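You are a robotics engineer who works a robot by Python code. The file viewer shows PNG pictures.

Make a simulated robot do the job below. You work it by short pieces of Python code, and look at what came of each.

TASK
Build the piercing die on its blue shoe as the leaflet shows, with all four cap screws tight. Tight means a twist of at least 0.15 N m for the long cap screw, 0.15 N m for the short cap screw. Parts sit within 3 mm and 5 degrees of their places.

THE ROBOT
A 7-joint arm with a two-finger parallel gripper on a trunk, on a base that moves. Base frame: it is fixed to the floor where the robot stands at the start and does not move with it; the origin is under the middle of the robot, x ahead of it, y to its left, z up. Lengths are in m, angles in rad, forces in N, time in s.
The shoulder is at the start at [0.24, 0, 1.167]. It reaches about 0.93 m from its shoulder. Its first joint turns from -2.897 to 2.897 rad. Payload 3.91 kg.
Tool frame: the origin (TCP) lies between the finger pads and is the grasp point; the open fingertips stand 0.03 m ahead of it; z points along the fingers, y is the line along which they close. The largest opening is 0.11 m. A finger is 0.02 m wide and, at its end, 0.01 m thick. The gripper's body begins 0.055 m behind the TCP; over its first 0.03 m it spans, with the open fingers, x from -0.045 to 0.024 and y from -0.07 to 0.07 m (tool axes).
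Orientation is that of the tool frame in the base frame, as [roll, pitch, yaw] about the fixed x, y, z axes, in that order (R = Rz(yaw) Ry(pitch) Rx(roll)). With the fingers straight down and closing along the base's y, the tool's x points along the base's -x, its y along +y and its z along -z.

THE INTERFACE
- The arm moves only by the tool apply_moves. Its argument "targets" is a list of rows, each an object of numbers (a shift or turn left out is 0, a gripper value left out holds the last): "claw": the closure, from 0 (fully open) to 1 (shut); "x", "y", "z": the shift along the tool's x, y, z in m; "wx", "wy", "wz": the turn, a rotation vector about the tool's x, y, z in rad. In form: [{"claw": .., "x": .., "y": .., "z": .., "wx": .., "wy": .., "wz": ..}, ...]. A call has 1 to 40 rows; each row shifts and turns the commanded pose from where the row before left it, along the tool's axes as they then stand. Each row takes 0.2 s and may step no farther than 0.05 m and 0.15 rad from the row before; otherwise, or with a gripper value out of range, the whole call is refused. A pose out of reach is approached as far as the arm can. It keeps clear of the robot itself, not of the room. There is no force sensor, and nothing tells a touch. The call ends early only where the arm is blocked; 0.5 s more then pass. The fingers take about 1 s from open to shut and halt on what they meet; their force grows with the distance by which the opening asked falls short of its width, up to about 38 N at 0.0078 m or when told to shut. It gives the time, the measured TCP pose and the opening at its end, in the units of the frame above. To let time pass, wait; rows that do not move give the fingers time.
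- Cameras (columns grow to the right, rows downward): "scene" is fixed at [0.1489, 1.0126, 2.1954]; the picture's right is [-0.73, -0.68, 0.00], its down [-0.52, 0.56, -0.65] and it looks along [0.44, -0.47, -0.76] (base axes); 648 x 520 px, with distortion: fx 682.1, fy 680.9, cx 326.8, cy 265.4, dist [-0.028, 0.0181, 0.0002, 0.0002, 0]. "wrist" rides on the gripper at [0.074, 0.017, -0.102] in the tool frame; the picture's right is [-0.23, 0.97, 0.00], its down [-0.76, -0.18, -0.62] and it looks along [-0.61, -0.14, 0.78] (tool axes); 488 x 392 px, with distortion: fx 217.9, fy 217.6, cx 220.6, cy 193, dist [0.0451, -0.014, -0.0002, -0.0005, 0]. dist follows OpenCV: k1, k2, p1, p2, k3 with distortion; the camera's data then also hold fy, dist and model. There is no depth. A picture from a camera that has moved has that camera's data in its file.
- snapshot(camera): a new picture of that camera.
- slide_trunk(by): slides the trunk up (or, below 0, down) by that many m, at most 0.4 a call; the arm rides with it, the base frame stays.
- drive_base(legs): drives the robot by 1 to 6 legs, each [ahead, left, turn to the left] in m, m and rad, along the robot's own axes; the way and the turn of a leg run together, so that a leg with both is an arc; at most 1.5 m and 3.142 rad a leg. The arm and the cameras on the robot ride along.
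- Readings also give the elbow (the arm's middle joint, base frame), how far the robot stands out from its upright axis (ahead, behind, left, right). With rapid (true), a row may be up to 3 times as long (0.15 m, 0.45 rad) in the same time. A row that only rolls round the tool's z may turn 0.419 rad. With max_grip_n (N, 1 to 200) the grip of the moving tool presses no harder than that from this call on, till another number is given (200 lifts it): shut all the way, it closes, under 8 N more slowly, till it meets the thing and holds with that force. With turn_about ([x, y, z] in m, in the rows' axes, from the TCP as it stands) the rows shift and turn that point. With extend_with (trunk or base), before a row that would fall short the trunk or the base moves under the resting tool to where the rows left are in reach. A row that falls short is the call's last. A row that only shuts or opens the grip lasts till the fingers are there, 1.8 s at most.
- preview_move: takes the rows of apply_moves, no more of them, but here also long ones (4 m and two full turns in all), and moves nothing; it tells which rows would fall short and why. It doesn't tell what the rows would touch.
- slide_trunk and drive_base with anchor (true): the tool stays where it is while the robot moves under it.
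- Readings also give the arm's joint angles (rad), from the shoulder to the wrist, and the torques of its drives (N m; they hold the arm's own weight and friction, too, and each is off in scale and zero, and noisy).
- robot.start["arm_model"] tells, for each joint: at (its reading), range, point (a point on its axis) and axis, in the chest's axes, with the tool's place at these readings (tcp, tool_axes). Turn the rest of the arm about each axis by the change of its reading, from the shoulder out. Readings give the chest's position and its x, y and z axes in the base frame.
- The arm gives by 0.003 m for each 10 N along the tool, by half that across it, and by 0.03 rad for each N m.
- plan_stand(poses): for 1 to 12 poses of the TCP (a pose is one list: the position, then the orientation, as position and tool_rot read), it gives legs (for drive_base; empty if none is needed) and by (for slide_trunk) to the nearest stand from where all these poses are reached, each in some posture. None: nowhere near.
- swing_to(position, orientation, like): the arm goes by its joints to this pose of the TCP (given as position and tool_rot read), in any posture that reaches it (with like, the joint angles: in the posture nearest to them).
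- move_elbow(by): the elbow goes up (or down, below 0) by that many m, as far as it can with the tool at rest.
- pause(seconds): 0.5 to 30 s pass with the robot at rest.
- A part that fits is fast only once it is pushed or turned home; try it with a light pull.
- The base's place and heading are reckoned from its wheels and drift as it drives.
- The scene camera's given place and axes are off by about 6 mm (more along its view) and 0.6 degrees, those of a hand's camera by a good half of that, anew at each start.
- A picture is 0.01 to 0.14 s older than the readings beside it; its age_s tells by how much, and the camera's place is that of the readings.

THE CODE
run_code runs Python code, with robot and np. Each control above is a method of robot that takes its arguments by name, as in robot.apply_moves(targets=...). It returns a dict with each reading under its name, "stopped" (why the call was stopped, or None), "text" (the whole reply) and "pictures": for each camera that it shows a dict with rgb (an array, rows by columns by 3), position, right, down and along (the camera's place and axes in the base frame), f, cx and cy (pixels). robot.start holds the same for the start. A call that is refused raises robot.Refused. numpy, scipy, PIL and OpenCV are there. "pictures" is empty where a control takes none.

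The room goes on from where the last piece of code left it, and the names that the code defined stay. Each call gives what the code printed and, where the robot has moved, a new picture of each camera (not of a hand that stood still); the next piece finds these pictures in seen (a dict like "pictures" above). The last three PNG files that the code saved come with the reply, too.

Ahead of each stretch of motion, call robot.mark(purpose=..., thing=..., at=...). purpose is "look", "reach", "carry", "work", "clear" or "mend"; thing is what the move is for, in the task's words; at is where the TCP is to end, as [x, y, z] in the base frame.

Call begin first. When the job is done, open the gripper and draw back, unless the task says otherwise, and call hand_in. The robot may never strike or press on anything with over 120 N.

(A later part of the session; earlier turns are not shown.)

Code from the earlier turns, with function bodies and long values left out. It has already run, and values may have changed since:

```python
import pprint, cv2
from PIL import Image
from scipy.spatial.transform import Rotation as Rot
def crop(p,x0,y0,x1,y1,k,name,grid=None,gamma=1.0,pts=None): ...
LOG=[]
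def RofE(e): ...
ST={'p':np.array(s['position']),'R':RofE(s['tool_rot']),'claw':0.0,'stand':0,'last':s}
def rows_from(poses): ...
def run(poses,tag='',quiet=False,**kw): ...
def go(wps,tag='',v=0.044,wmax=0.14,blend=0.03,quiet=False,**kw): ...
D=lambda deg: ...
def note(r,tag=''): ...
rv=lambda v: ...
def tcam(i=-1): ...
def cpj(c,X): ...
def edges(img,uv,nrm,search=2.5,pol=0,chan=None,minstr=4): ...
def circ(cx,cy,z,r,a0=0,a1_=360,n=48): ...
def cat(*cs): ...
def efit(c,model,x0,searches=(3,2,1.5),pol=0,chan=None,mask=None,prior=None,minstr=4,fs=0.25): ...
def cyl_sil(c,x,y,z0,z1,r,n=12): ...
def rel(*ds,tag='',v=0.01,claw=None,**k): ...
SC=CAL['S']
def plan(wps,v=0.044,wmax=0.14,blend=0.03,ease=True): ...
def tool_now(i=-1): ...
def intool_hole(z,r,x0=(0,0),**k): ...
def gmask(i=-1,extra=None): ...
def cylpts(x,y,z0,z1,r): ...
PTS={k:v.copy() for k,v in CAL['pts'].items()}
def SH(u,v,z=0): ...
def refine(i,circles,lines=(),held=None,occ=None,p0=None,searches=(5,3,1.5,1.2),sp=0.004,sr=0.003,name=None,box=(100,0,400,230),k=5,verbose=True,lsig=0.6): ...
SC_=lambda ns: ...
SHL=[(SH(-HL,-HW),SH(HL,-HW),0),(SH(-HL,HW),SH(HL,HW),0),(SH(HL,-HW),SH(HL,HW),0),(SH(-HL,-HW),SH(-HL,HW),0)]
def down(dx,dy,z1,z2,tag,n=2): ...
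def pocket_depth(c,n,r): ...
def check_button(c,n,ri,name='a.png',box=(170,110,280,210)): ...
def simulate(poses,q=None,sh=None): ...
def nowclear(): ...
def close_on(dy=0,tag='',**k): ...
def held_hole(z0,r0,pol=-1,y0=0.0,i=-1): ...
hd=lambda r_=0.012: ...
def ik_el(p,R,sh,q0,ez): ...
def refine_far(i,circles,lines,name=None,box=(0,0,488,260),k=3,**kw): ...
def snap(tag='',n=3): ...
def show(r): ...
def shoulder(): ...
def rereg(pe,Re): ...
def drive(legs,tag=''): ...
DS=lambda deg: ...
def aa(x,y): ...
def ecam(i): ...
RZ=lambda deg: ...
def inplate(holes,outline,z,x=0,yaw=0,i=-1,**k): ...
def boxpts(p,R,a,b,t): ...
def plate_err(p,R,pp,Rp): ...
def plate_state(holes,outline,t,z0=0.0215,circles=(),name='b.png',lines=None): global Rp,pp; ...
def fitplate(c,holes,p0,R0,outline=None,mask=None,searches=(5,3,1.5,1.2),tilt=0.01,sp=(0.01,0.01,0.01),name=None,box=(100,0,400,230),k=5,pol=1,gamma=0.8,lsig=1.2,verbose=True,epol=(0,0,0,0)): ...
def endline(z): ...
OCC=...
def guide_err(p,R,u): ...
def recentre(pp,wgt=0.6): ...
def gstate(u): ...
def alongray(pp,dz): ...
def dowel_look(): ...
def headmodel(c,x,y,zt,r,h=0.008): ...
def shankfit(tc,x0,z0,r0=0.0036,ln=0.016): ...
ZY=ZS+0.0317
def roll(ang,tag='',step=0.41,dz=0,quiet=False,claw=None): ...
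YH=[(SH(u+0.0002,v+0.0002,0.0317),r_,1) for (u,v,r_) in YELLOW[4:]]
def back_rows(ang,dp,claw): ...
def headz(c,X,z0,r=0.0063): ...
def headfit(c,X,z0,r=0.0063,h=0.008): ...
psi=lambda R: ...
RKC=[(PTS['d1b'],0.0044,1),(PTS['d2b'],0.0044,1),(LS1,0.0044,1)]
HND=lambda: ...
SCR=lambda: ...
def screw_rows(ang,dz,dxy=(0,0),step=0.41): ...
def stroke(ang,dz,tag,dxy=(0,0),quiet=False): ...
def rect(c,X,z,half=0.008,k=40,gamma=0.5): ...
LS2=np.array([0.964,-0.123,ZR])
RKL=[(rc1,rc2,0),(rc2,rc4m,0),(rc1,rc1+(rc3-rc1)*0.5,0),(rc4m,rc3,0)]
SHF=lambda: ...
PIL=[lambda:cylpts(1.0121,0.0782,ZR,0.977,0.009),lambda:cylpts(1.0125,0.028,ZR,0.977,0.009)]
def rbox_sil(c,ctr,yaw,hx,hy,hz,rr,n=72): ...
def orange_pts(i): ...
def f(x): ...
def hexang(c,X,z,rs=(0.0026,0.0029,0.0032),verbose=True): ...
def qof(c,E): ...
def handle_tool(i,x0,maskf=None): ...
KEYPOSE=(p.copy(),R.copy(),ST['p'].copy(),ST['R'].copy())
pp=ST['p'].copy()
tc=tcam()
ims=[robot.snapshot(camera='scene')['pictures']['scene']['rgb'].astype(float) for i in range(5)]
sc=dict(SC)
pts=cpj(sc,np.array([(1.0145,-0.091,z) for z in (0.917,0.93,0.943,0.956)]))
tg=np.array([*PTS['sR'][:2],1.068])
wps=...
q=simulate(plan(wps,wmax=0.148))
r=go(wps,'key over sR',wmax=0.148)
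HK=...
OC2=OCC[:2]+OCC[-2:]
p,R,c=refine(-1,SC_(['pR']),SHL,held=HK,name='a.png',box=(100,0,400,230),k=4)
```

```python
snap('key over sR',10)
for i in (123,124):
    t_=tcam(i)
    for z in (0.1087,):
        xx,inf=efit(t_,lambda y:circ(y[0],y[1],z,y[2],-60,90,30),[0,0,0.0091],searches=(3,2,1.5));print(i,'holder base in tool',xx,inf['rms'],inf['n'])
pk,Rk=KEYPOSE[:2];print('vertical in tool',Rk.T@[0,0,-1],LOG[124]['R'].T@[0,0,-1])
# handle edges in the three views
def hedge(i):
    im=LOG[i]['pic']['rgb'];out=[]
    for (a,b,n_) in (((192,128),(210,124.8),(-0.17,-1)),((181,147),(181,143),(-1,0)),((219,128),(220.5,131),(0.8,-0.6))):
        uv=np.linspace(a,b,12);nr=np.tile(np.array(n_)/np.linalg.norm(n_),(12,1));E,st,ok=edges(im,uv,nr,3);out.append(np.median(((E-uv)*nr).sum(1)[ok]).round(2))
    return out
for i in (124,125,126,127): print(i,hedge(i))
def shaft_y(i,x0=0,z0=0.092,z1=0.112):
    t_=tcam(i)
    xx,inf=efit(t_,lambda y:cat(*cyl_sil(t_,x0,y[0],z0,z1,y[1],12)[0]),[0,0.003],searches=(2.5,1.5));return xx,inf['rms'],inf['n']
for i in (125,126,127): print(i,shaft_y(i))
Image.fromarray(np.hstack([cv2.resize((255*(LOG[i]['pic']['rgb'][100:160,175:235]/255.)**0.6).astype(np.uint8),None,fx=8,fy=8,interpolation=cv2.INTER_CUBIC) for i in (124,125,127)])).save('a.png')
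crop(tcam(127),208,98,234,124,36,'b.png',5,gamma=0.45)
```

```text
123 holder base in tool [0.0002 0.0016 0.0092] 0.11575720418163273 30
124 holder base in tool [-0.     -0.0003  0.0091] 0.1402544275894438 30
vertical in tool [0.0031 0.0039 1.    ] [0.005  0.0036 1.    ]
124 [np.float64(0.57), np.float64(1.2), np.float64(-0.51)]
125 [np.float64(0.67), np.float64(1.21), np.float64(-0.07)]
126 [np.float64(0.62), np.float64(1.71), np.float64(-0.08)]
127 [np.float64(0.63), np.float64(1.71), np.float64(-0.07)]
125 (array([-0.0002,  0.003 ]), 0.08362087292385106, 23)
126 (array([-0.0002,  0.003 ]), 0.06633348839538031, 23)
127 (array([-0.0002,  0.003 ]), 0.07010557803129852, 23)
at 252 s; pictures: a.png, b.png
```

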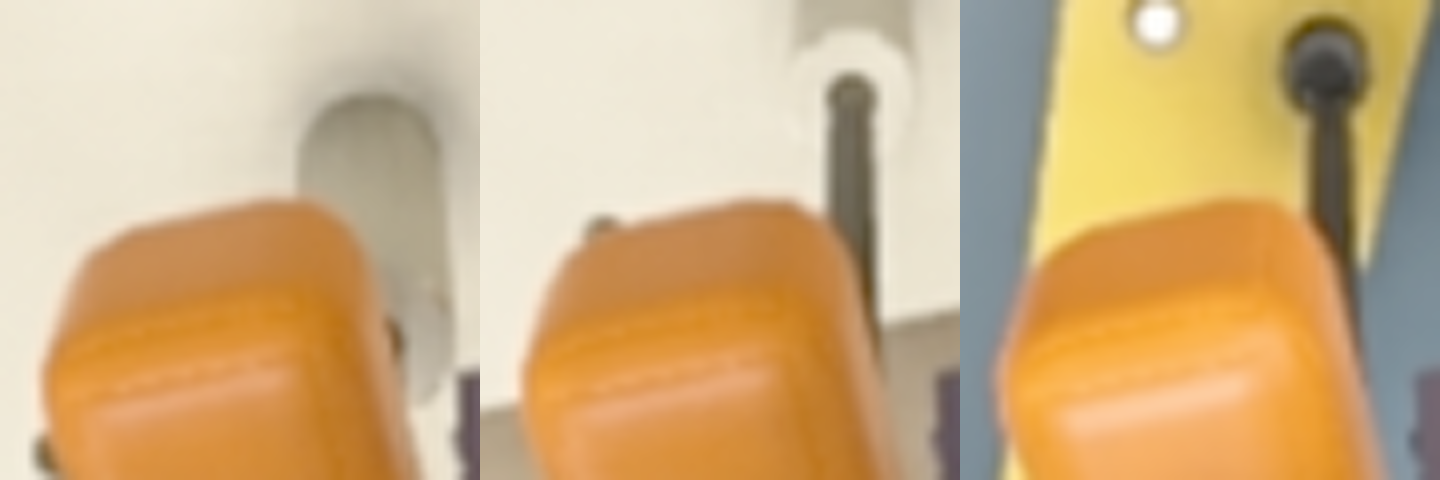

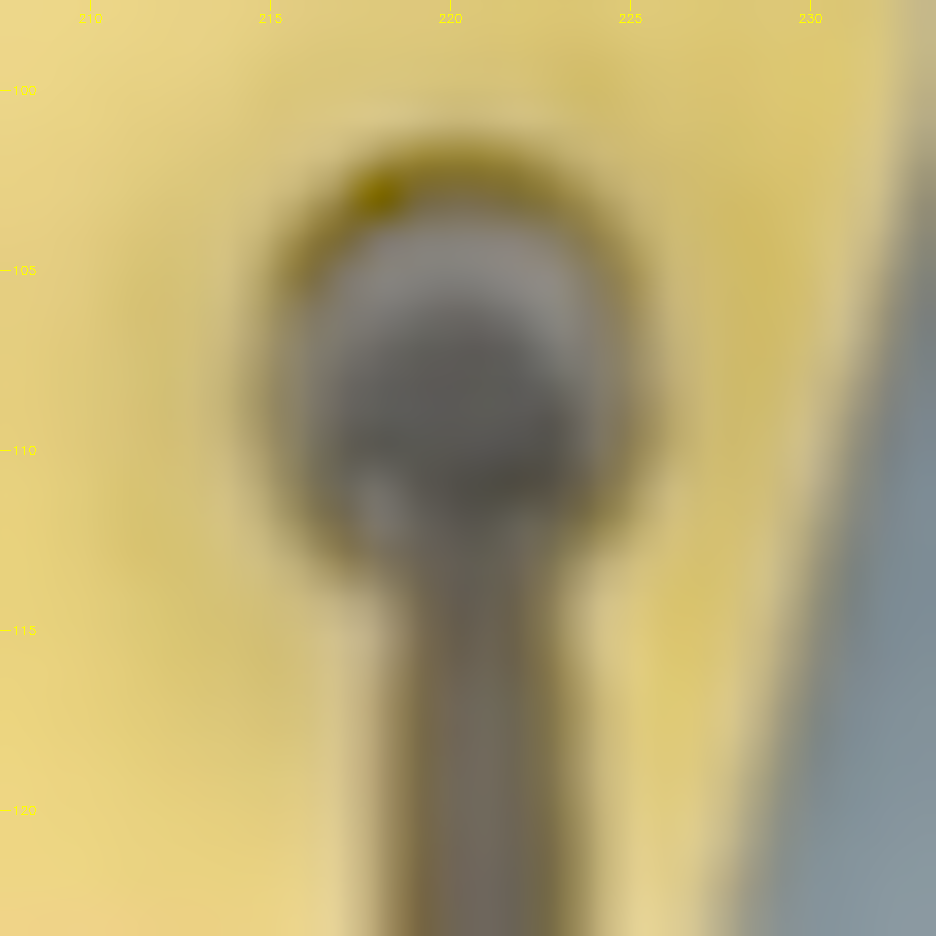

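```python
tipK=np.array([0.0002,-0.0002,0.1226]);ZH=ZY+0.0084
YL=[(SH(-0.074+0.0002,-0.025+0.0002,0.0317),SH(0.074,-0.025+0.0002,0.0317),0)]
def socket_pos(c,n,ztop,hh=0.0074,r0=0.00635,held=None,i=-1):
    X=PTS[n] if isinstance(n,str) else n
    a=np.degrees(np.arctan2(c['position'][1]-X[1],c['position'][0]-X[0]))
    def m(y): return cat(circ(y[0],y[1],ztop,y[2],a+85,a+135,10),circ(y[0],y[1],ztop,y[2],a+225,a+275,10),circ(y[0],y[1],ztop-hh,y[2],a-85,a+85,30))
    xx,inf=efit(c,m,[X[0],X[1],r0],searches=(3,2,1.5),pol=0,prior=lambda y:[(y[2]-r0)*3e3]);return xx,inf
def keystate(n,i=-1,ztop=None,**k):
    p,R,c=refine(i,SC_(['pR','pL'])+(YH if n=='sL' else []),SHL,held=HK,occ=(OC2 if n=='sL' else None),**k)
    xx,inf=socket_pos(c,n,ZH if ztop is None else ztop);tip=p+R@tipK
    print('tip',tip,'head',xx,'rms %.2f'%inf['rms'],inf['n'],'head-tip mm',((xx[:2]-tip[:2])*1e3).round(2),'nominal-tip',((PTS[n][:2]-tip[:2])*1e3).round(2),'tip above head',round((tip[2]-ZH)*1e3,2),'psi',round(psi(R),2))
    return p,R,c,xx,tip
p,R,c,xx,tip=keystate('sR')
d=((xx[:2]+PTS['sR'][:2])/2-tip[:2])*1e3
r=down(d[0],d[1],10,(tip[2]-ZH)*1e3-3,'key hover sR',n=2)
snap('k',8)
p,R,c,xx,tip=keystate('sR')
crop(c,208,98,234,124,36,'b.png',5,gamma=0.45)
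```

```text
refine: est-cmd [ 0.23 -1.72  2.89] rot-cmd [-1.5  6.2  6.3] sd [0.57 0.58 0.75 3.08 2.95 1.97] inl 171 / 178 dr [-0.01  0.  ]
tip [0.8283 0.2639 0.9483] head [0.8286 0.2658 0.0063] rms 0.10 50 head-tip mm [0.36 1.92] nominal-tip [0.26 1.99] tip above head 24.59 psi 296.86
t 253.2 pos [0.8303 0.2671 1.049 ] err [ 1.5 -0.7  2.6] rot [-0.7  5.9  0.9] w 0.0173 stop None view 128
   q [-1.534, 1.911, 1.449, 2.32, -1.908, -1.433, -2.817] tq [-0.73, 7.69, -4.89, -3.45, 0.12, -0.11, 0.22] elbow z 1.2931
refine: est-cmd [ 0.6  -1.29  2.72] rot-cmd [-1.6  6.   4.5] sd [0.5  0.52 0.67 3.11 2.94 1.93] inl 166 / 173 dr [-0.01  0.  ]
tip [0.829  0.2662 0.9265] head [0.8285 0.2659 0.0064] rms 0.08 50 head-tip mm [-0.44 -0.38] nominal-tip [-0.43 -0.38] tip above head 2.83 psi 296.76
at 253 s; pictures: scene, wrist, b.png
```

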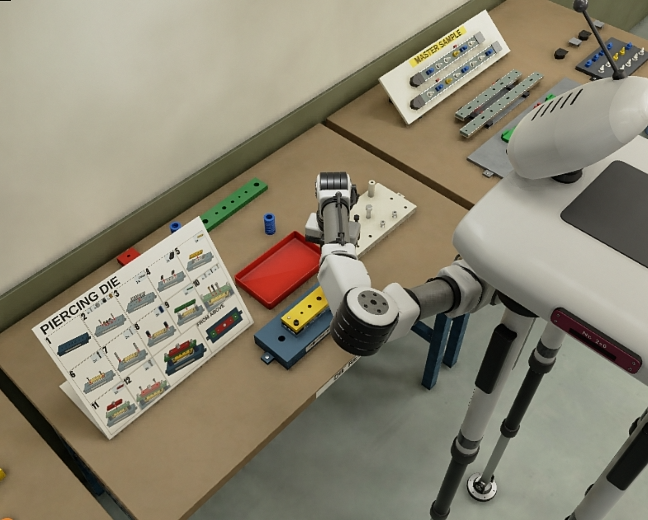

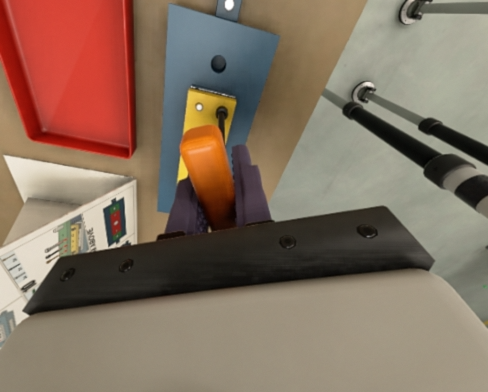

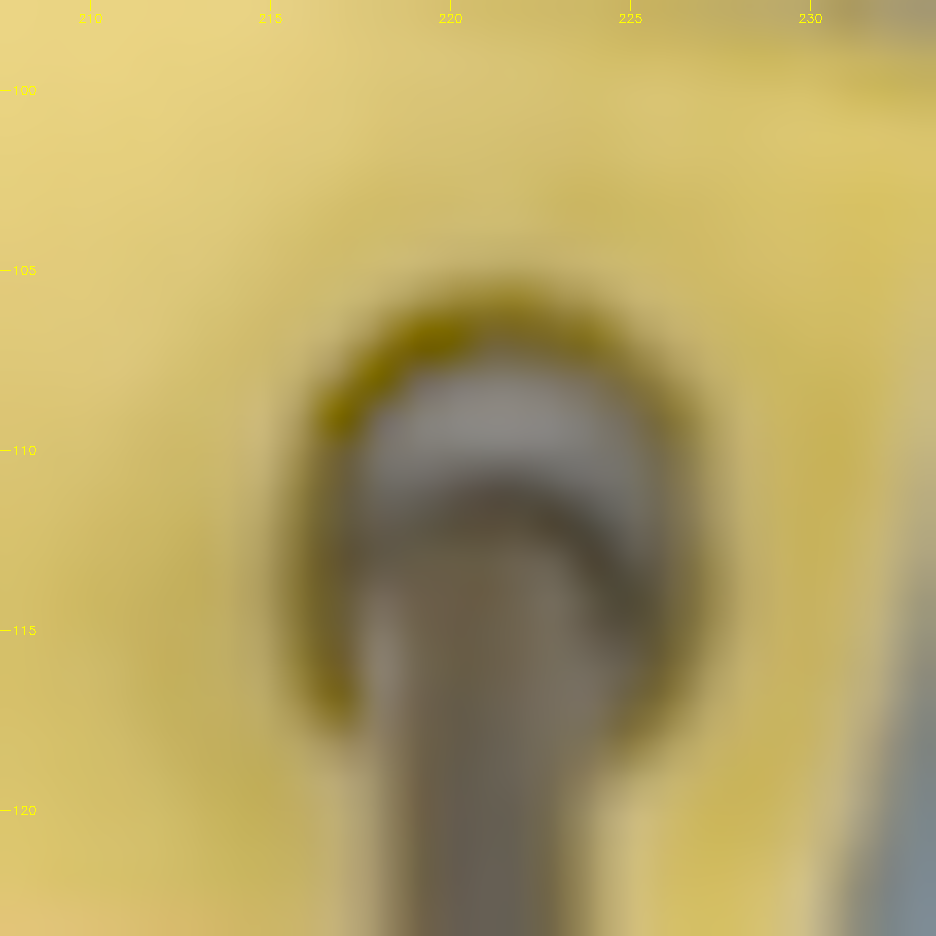

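```python
robot.mark(purpose="work",thing="long cap screw",at=[0.8285,0.2659,1.042])
r=down(-0.4,-0.35,1.5,7.5,'key in sR',n=2)
p,R,c,xx,tip=keystate('sR')
crop(c,208,98,234,124,36,'b.png',5,gamma=0.45)
```

```text
t 254.0 pos [0.828  0.2678 1.0444] err [-0.4  0.3  5.5] rot [0.2 4.1 0.9] w 0.0173 stop None view 130
   q [-1.531, 1.906, 1.463, 2.327, -1.892, -1.424, -2.824] tq [0.6, 6.08, -2.67, -2.5, 0.18, -0.05, 0.21] elbow z 1.2938
refine: est-cmd [ 0.1  -1.31  4.87] rot-cmd [-0.6  4.3  5.1] sd [0.49 0.5  0.65 3.08 2.94 1.96] inl 163 / 172 dr [0.03 0.  ]
tip [0.8283 0.266  0.9212] head [0.8286 0.2658 0.0063] rms 0.09 50 head-tip mm [ 0.32 -0.18] nominal-tip [ 0.25 -0.13] tip above head -2.52 psi 296.79
at 254 s; pictures: scene, wrist, b.png
```

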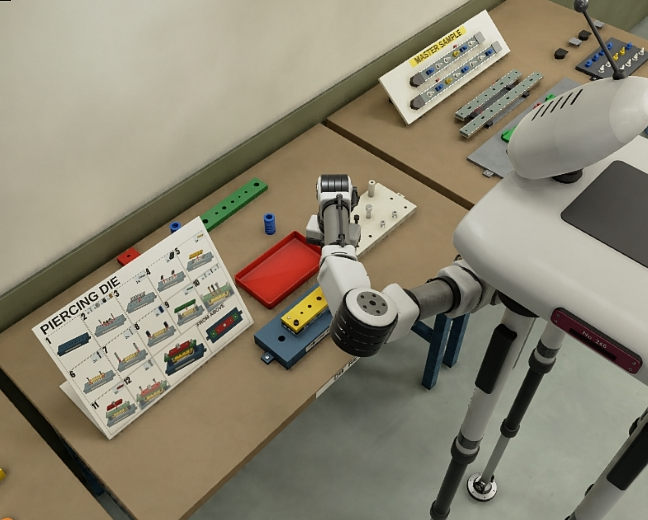

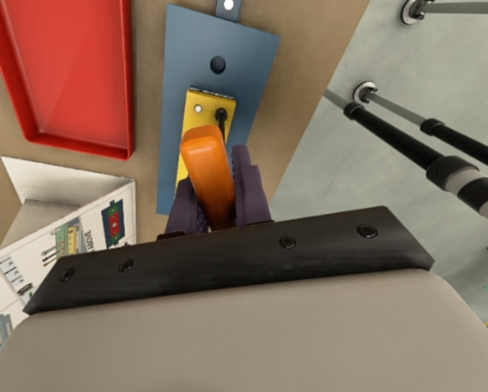

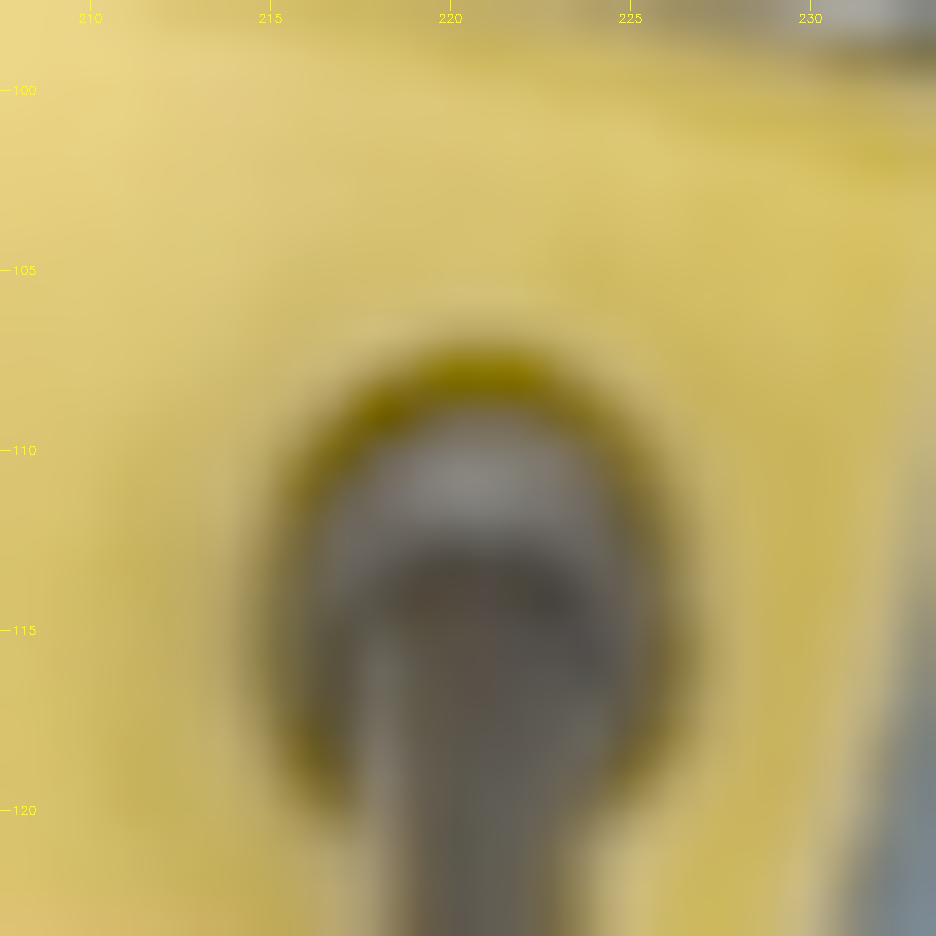

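```python
def turnstep(a,dz=0,**kw):
    ps=[(ST['p']+[0,0,dz],ST['R']@rv([0,0,a]),None)]
    r=robot.apply_moves(targets=rows_from(ps),**kw);ST['p'],ST['R']=ps[0][0],ps[0][1];ST['last']=r
    Z,d=ST['W'];pm=Z@np.array(r['position'])+d;Rm=Z@RofE(r['tool_rot'])
    lag=Rot.from_matrix(Rm@ST['R'].T).as_rotvec()[2]
    print('j7 %.3f tq %.2f w %.4f lag %.1f mrad dz %.1f'%(r['joint angles'][6],r['joint torques'][6],r['gripper_width'],lag*1e3,(pm-ST['p'])[2]*1e3),r['stopped'])
    return r,lag
w0=0.0173
r,lag=turnstep(0.14,dz=0.0008,max_grip_n=20)
w0=r['gripper_width'];tot=0.14
for k in range(6):
    r,lag=turnstep(0.35);tot+=0.35
    if r['stopped'] or r['gripper_width']>w0+0.0012 or r['joint torques'][6]>0.5: break
print(tot)
note(r,'key turn sR');p,R,c,xx,tip=keystate('sR')
crop(c,170,90,260,170,11,'b.png',10,gamma=0.6)
```

```text
j7 -2.695 tq 0.26 w 0.0173 lag 5.9 mrad dz 4.7 None
j7 -2.349 tq 0.18 w 0.0175 lag 3.9 mrad dz 4.6 None
j7 -2.011 tq 0.24 w 0.0175 lag 2.9 mrad dz 4.5 None
j7 -1.674 tq 0.16 w 0.0175 lag 5.9 mrad dz 4.3 None
j7 -1.333 tq 0.23 w 0.0175 lag 5.9 mrad dz 4.3 None
j7 -0.991 tq 0.27 w 0.0175 lag 2.9 mrad dz 4.6 None
j7 -0.649 tq 0.23 w 0.0175 lag 4.8 mrad dz 4.5 None
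2.24
refine: est-cmd [ 0.48 -0.36  3.96] rot-cmd [-0.3  1.3 15. ] sd [0.55 0.62 0.39 2.94 3.18 1.42] inl 159 / 184 dr [ 0.   -0.18]
tip [0.8285 0.2669 0.9211] head [0.8288 0.2664 0.0063] rms 0.09 50 head-tip mm [ 0.27 -0.52] nominal-tip [ 0.01 -1.05] tip above head -2.62 psi 169.02
at 259 s; pictures: scene, wrist, b.png
```

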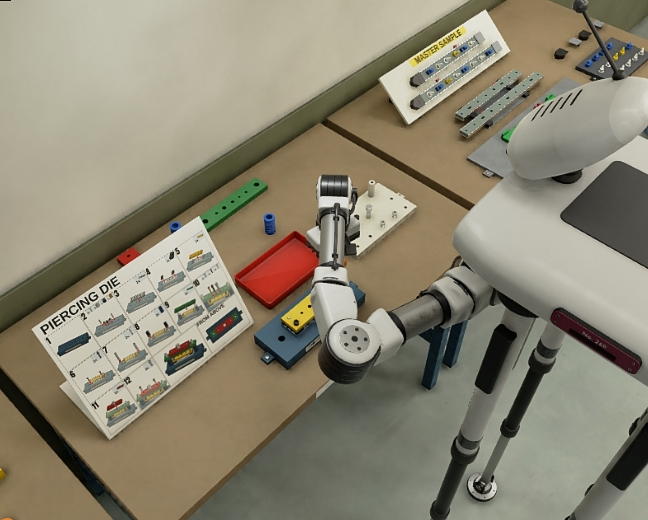

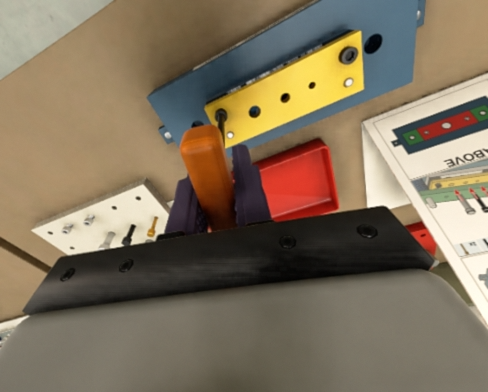

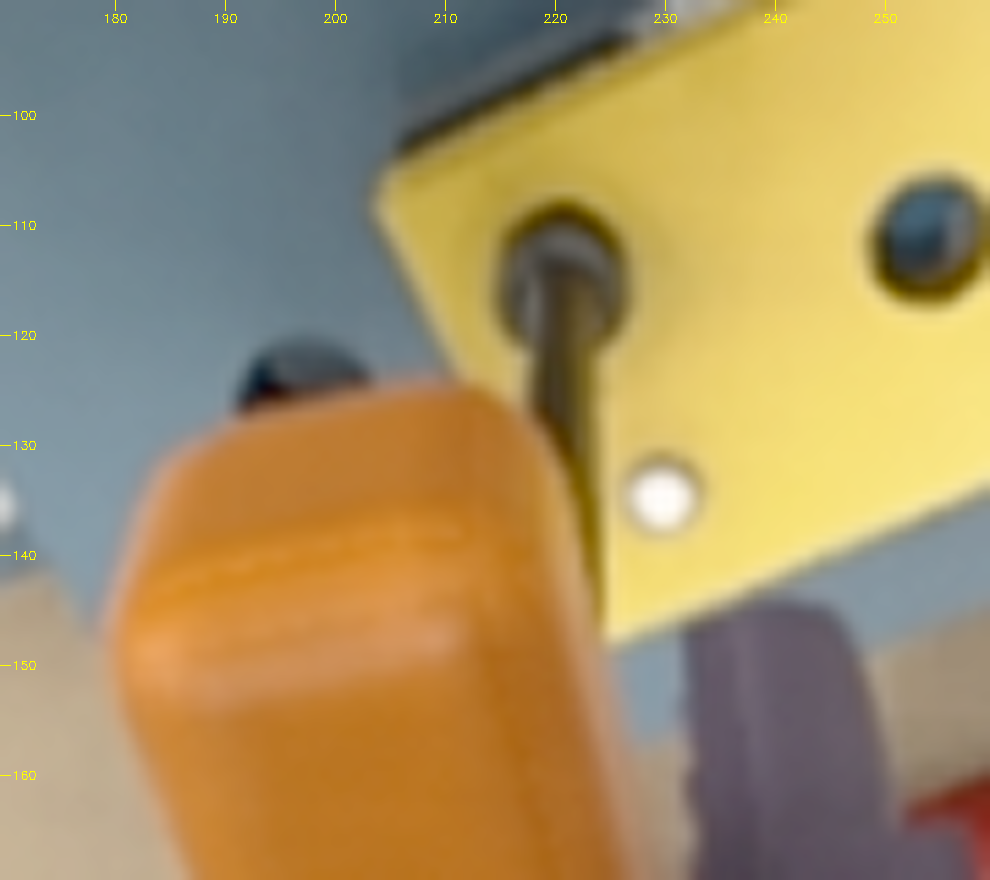

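```python
for k in range(10):
    if ST['last']['joint angles'][6]>2.55: break
    r,lag=turnstep(0.35);tot+=0.35
    if r['stopped'] or r['gripper_width']>w0+0.0012 or r['joint torques'][6]>0.5: break
print(tot)
note(r,'key turn sR');p,R,c,xx,tip=keystate('sR')
crop(c,170,90,260,170,11,'b.png',10,gamma=0.6)
```

```text
j7 -0.312 tq 0.27 w 0.0175 lag 11.8 mrad dz 4.5 None
j7 0.024 tq 0.57 w 0.0175 lag 19.8 mrad dz 4.4 None
2.9400000000000004
refine: est-cmd [-0.02 -1.79  3.22] rot-cmd [ 1.2 -3.4 33.8] sd [0.53 1.45 0.89 2.95 2.97 3.64] inl 70 / 70 dr [0. 0.]
tip [0.8286 0.2659 0.9203] head [0.8284 0.2655 0.0063] rms 0.11 50 head-tip mm [-0.19 -0.33] nominal-tip [-0.03  0.  ] tip above head -3.37 psi 129.99
at 260 s; pictures: scene, wrist, b.png
```

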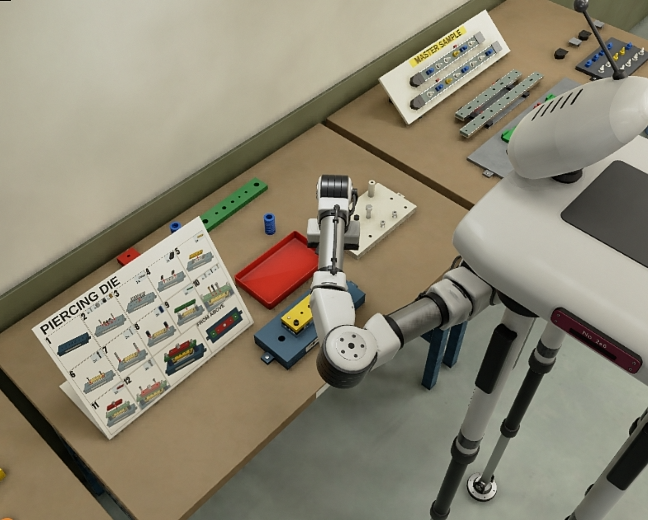

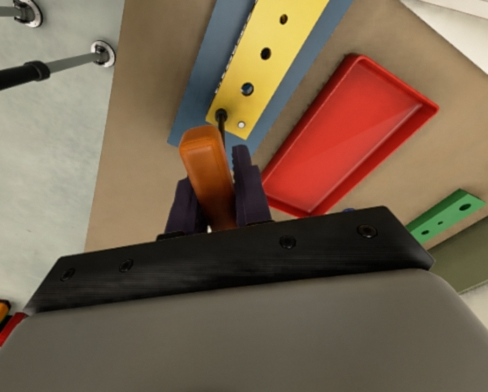

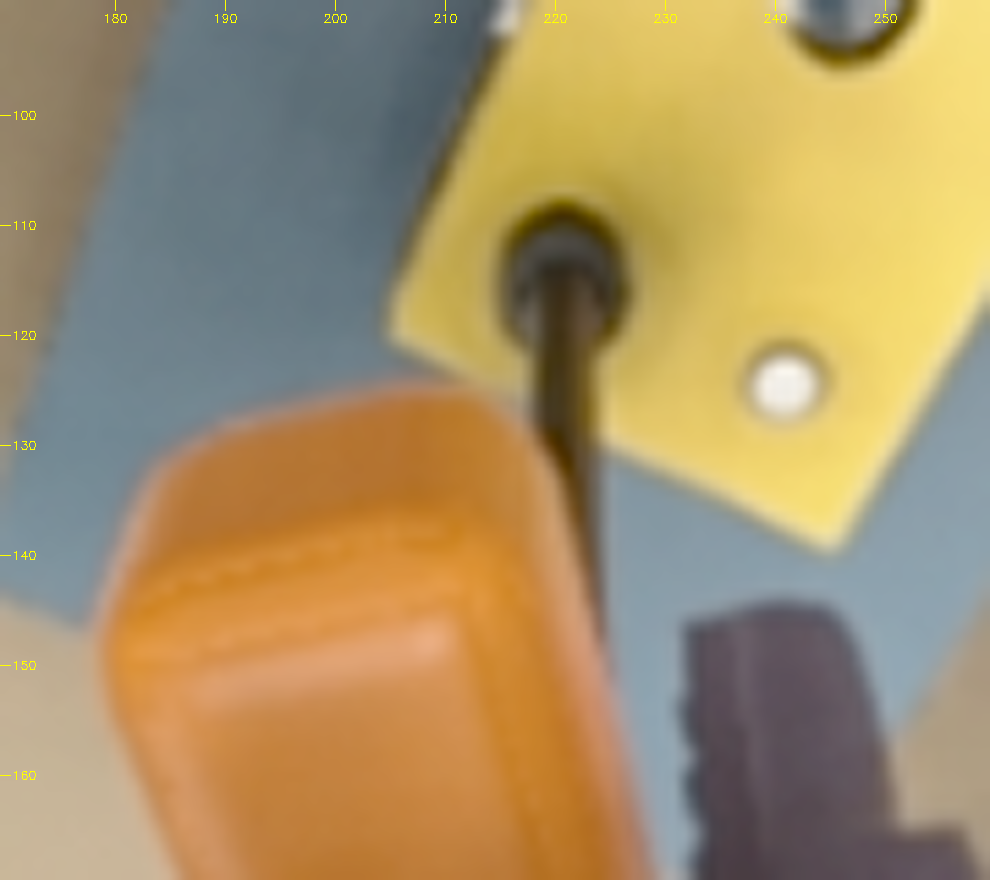

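```python
rr=robot.preview_move(targets=[dict(z=0.0)]);print([k for k in rr.keys()])
if 'joint torques' in rr: print([robot.preview_move(targets=[dict(z=0.0)])['joint torques'][6] for i in range(6)])
rr=robot.snapshot(camera='wrist');print(rr.keys(),rr['text'])
```

```text
['stopped', 'text', 'every row is in reach', 'pictures']
dict_keys(['stopped', 'text', 'taken', 'pictures']) taken
at 260 s; pictures: scene, wrist
```

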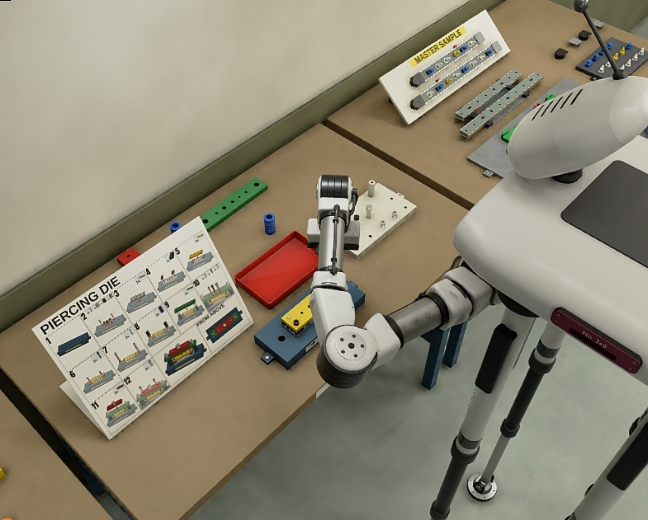

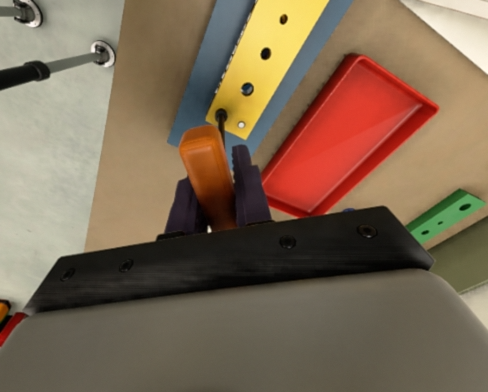

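```python
r,lag=turnstep(0.08);tot+=0.08
note(r,'key nip sR');print(hedge(-1),hedge(-2),hedge(-3))
```

```text
j7 0.103 tq 0.54 w 0.0175 lag 16.8 mrad dz 4.1 None
[np.float64(0.99), np.float64(1.56), np.float64(-1.51)] [np.float64(0.9), np.float64(1.35), np.float64(-1.09)] [np.float64(1.05), np.float64(0.95), np.float64(-0.28)]
at 261 s; pictures: scene, wrist
```

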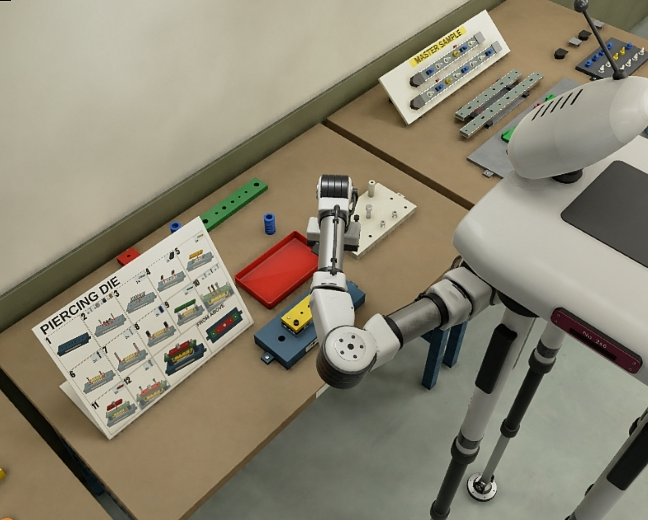

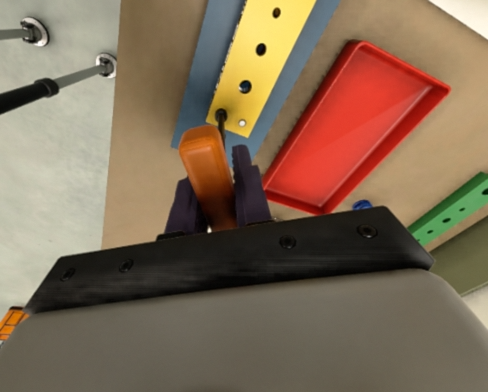

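```python
robot.mark(purpose="carry",thing="hex key",at=[0.8276,0.3881,1.049])
p0,R0=ST['p'].copy(),ST['R'].copy();R1=R0@rv([0,0,-0.05])
tg=np.array([*PTS['sL'][:2]+[0.0003,0.0005],1.047])
ps=[(p0+[0,0,0.001],R1,None),(p0+[0,0,0.007],R1,None),(p0+[0,0,0.016],R1,None)]
r=run(ps,'key out',max_grip_n=200)
wps=[(np.array([0.8285,0.29,1.066]),D(psi(R1)+30),None),(tg+[0,-0.01,0.015],D(260),None),(tg+[0,0,0.008],D(266),None),(tg,D(266),None)]
r=go(wps,'key over sL',wmax=0.148)
snap('k',8)
print(hedge(-1),shaft_y(-1,z0=0.088,z1=0.104))
p,R,c,xx,tip=keystate('sL',name='a.png',box=(100,0,400,230),k=4)
crop(c,208,98,234,124,36,'b.png',5,gamma=0.45)
xx,inf=headfit(c,PTS['sR'],0.923);print('sR',((xx-[ZY,ZY,0,0,0])*1e3).round(2),inf['rms'],inf['n'],inf['N'])
```

```text
t 261.8 pos [0.8296 0.2664 1.0571] err [ 1.2 -1.1  1.4] rot [ 0.9 -1.3 -0.2] w 0.0171 stop None view 134
   q [-1.478, 1.616, 1.302, 2.32, -1.787, -1.737, 0.072] tq [-1.36, 7.73, -4.68, -2.14, 0.08, -0.24, 0.25] elbow z 1.1943
t 265.9 pos [0.8245 0.3883 1.0491] err [-3.4 -0.4  2.1] rot [3.1 1.4 4.3] w 0.0171 stop None view 135
   q [-1.73, 1.824, 1.459, 2.157, -1.841, -1.524, -1.937] tq [-0.58, 7.88, -5.29, -2.81, 0.02, -0.15, 0.29] elbow z 1.2593
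[np.float64(0.36), np.float64(2.52), np.float64(-1.08)] (array([-0.0002,  0.0031]), 0.0744316787243371, 23)
refine: est-cmd [-2.63 -1.33  2.17] rot-cmd [ 3.  -0.6  1.7] sd [0.43 0.4  0.39 2.91 2.95 1.48] inl 159 / 164 dr [ 0.   -0.    0.04 -0.15 -0.09]
tip [0.8255 0.3875 0.9266] head [0.8274 0.3884 0.0063] rms 0.07 50 head-tip mm [1.89 0.95] nominal-tip [2.07 0.68] tip above head 2.87 psi 266.1
sR [ 7.7 -0.3  6.3  0.   0. ] 9 0 58
at 266 s; pictures: scene, wrist, a.png, b.png
```

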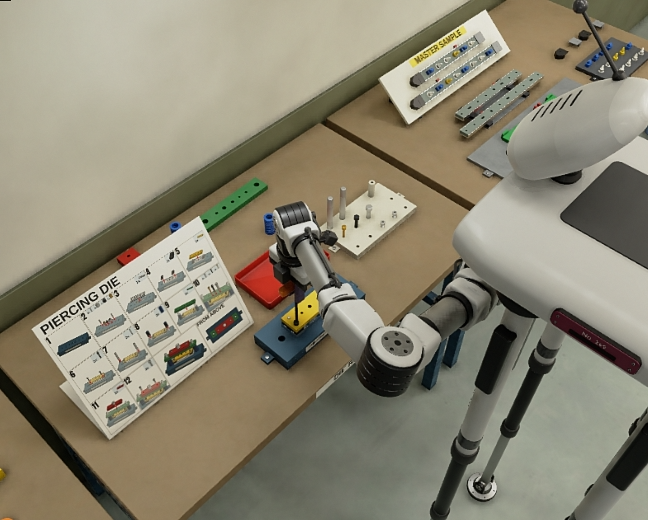

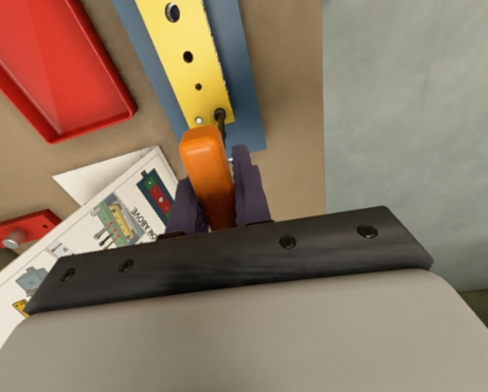

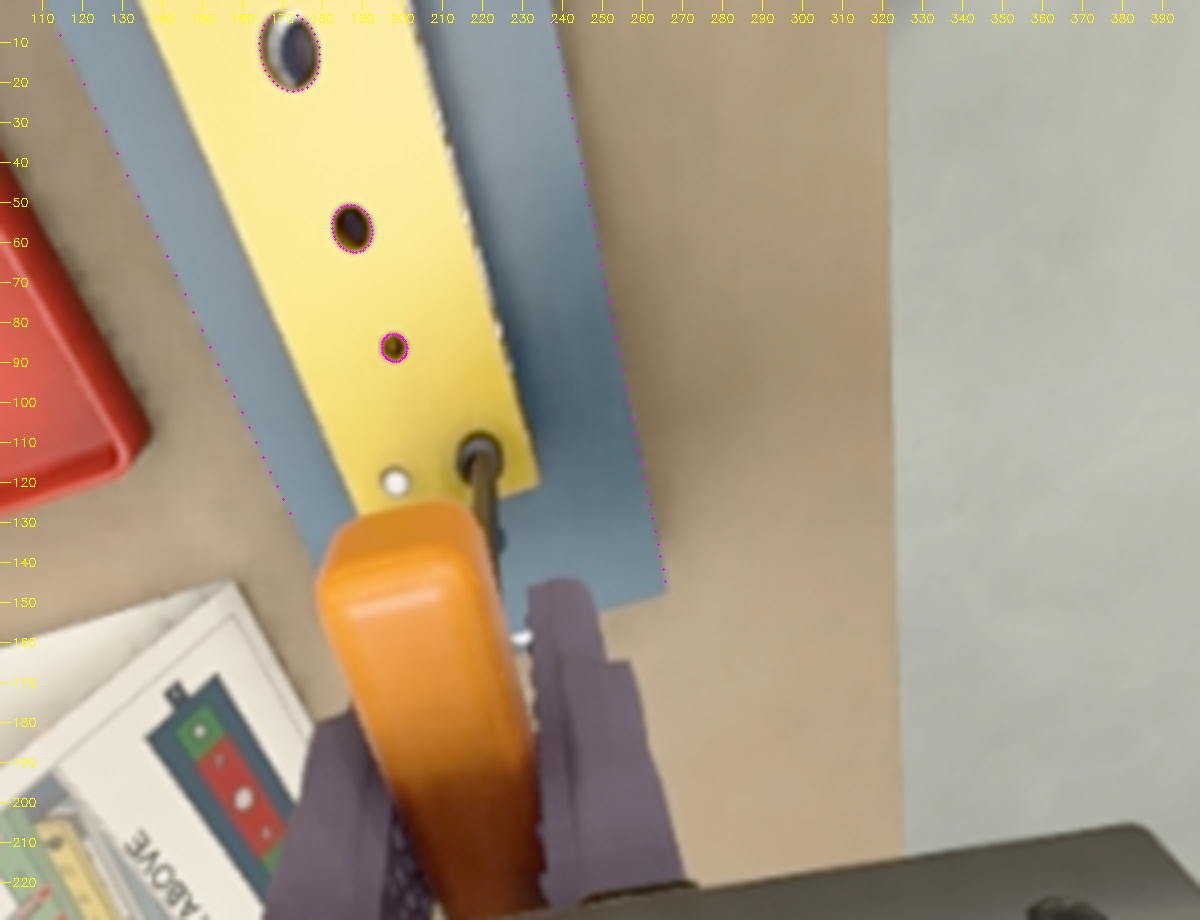

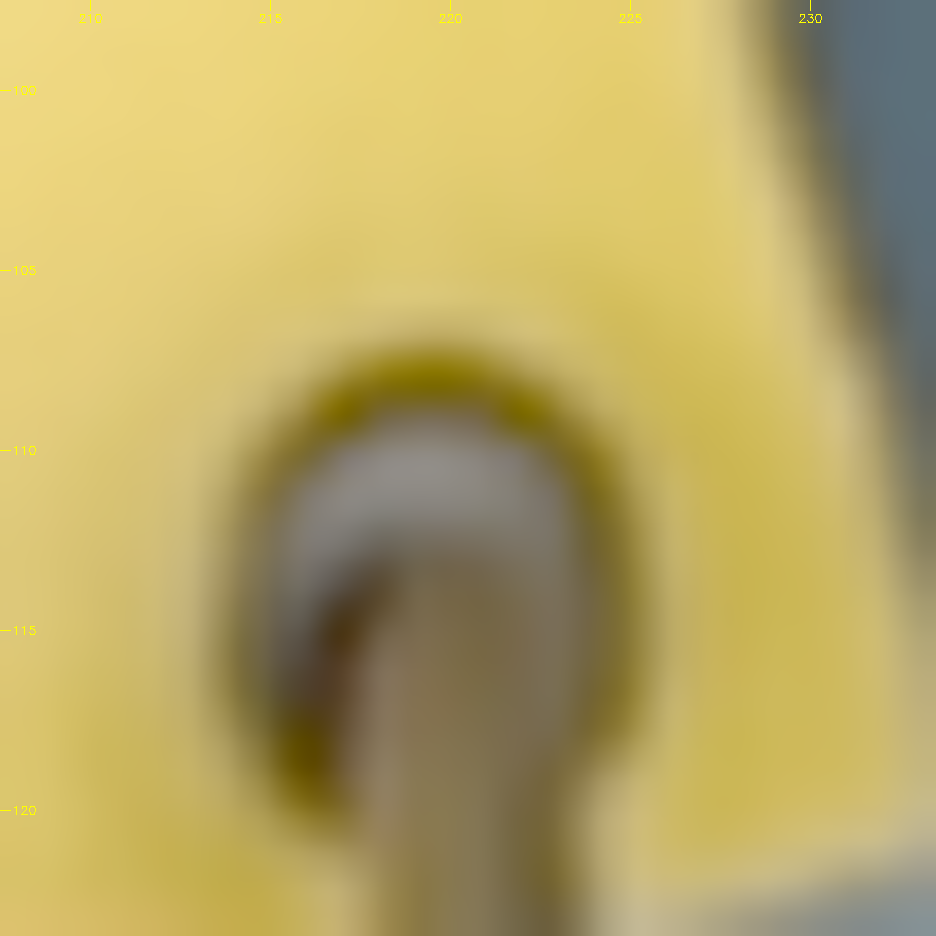

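```python
robot.mark(purpose="work",thing="long cap screw",at=[0.8276,0.3881,1.042])
r=rel((1.9,0.85,-1.0),tag='key adj sL')
p,R,c,xx,tip=keystate('sL')
d=((xx[:2]+PTS['sL'][:2])/2-tip[:2])*1e3
if np.linalg.norm(d)<0.9:
    r=down(d[0]*0.8,d[1]*0.8,1.0,(tip[2]-ZH)*1e3+4.2,'key in sL',n=2)
    p,R,c,xx,tip=keystate('sL')
crop(c,208,98,234,124,36,'b.png',5,gamma=0.45)
```

```text
t 266.4 pos [0.8284 0.3891 1.0485] err [-1.4 -0.4  2.5] rot [1.2 3.5 2.3] w 0.0171 stop None view 137
   q [-1.724, 1.822, 1.463, 2.15, -1.838, -1.524, -1.937] tq [0.54, 8.28, -5.19, -3.31, 0.13, -0.11, 0.25] elbow z 1.2589
refine: est-cmd [-2.58 -1.69  2.13] rot-cmd [0.6 1.  1.6] sd [0.45 0.4  0.38 2.95 3.19 1.4 ] inl 161 / 163 dr [-0.    0.    0.09 -0.15 -0.03]
tip [0.8273 0.3877 0.9255] head [0.8275 0.3883 0.0064] rms 0.07 50 head-tip mm [0.23 0.63] nominal-tip [0.31 0.48] tip above head 1.83 psi 266.09
t 267.2 pos [0.829 0.389 1.044] err [-1.  -0.9  4. ] rot [-2.5  6.8  2.3] w 0.0171 stop None view 138
   q [-1.721, 1.815, 1.471, 2.147, -1.833, -1.522, -1.934] tq [0.24, 7.11, -4.3, -3.33, 0.96, 0.1, 0.14] elbow z 1.2589
refine: est-cmd [-1.97 -1.02  4.49] rot-cmd [-3.5  4.7  1. ] sd [0.41 0.4  0.39 3.03 2.96 1.43] inl 156 / 162 dr [ 0.   -0.    0.07 -0.15 -0.05]
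tip [0.8276 0.3883 0.9219] head [0.8275 0.3884 0.0064] rms 0.08 50 head-tip mm [-0.13  0.17] nominal-tip [-0.06 -0.13] tip above head -1.83 psi 266.06
at 267 s; pictures: scene, wrist, b.png
```

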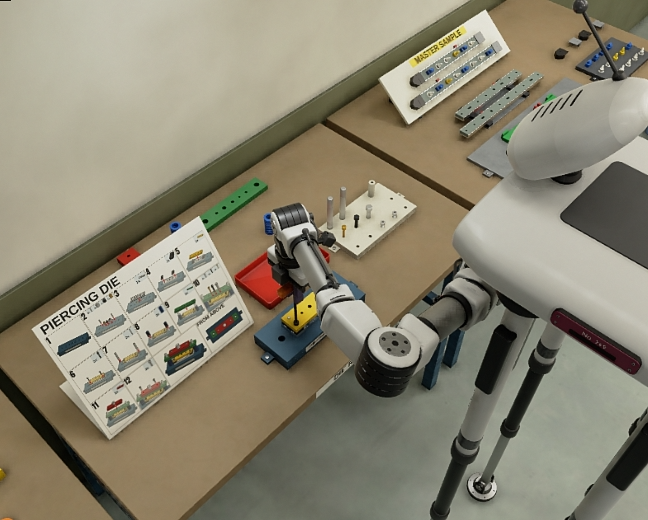

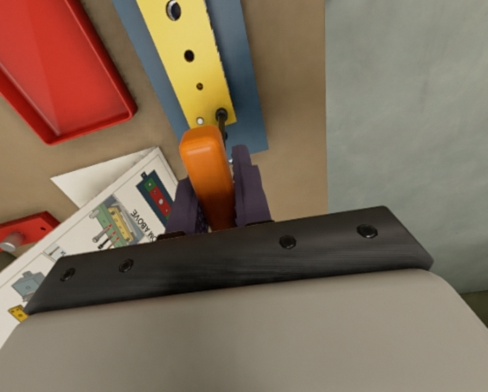

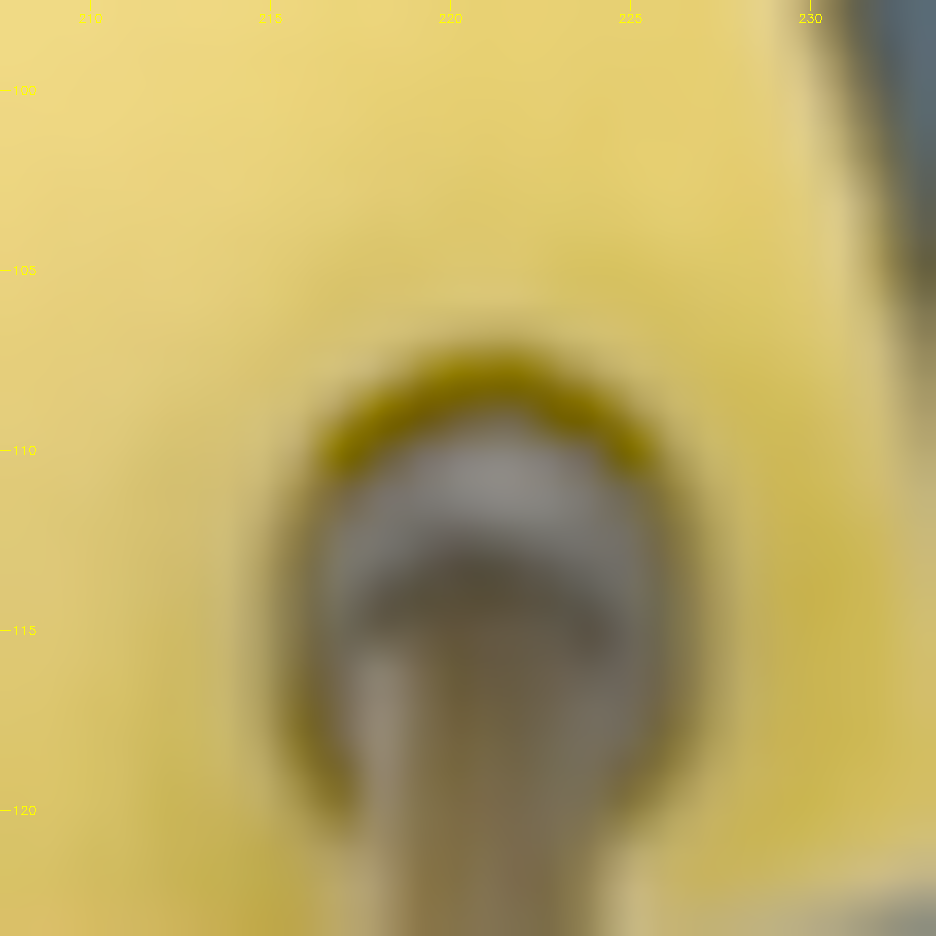

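```python
p0,R0=ST['p'].copy(),ST['R'].copy()
r=run([(p0+[-0.0003,0,0.0003],R0@rv([0,0,a]),None) for a in (0.14,0.54,0.94,1.34,1.6)],'key turn sL',max_grip_n=20)
w0=r['gripper_width'];tot=1.6
if r['joint torques'][6]<0.4:
    for k in range(9):
        if ST['last']['joint angles'][6]>2.55: break
        r,lag=turnstep(0.33);tot+=0.33
        if r['stopped'] or r['gripper_width']>w0+0.0012 or r['joint torques'][6]>0.42: break
print(tot)
note(r,'key turn sL');p,R,c,xx,tip=keystate('sL');print(hedge(-1))
crop(c,170,90,260,170,11,'b.png',10,gamma=0.6)
```

```text
t 268.7 pos [0.8285 0.3892 1.0435] err [-1.2 -0.7  3.2] rot [-6.6  0.7 -1.9] w 0.0174 stop None view 139
   q [-1.703, 1.677, 1.405, 2.147, -1.756, -1.649, -0.36] tq [-0.71, 8.03, -4.67, -1.9, 0.26, -0.13, 0.25] elbow z 1.2166
j7 -0.033 tq 0.22 w 0.0174 lag -3.9 mrad dz 3.0 None
j7 0.291 tq 0.25 w 0.0174 lag 0.1 mrad dz 2.9 None
j7 0.613 tq 0.25 w 0.0174 lag 4.1 mrad dz 2.1 None
j7 0.948 tq 0.26 w 0.0174 lag -2.9 mrad dz 3.0 None
j7 1.278 tq 0.40 w 0.0174 lag 4.1 mrad dz 2.9 None
j7 1.597 tq 0.52 w 0.0174 lag 9.1 mrad dz 2.9 None
3.5800000000000005
refine: est-cmd [-1.25  0.02  2.34] rot-cmd [-4.3 -0.6 14. ] sd [0.33 0.23 0.2  1.57 2.25 0.92] inl 303 / 332 dr [-0.    0.05 -0.15 -0.26 -0.09]
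tip [0.8284 0.3897 0.92  ] head [0.8276 0.3885 0.0063] rms 0.09 50 head-tip mm [-0.84 -1.16] nominal-tip [-0.86 -1.55] tip above head -3.69 psi 61.68
[np.float64(0.9), np.float64(1.47), np.float64(-1.21)]
at 273 s; pictures: scene, wrist, b.png
```

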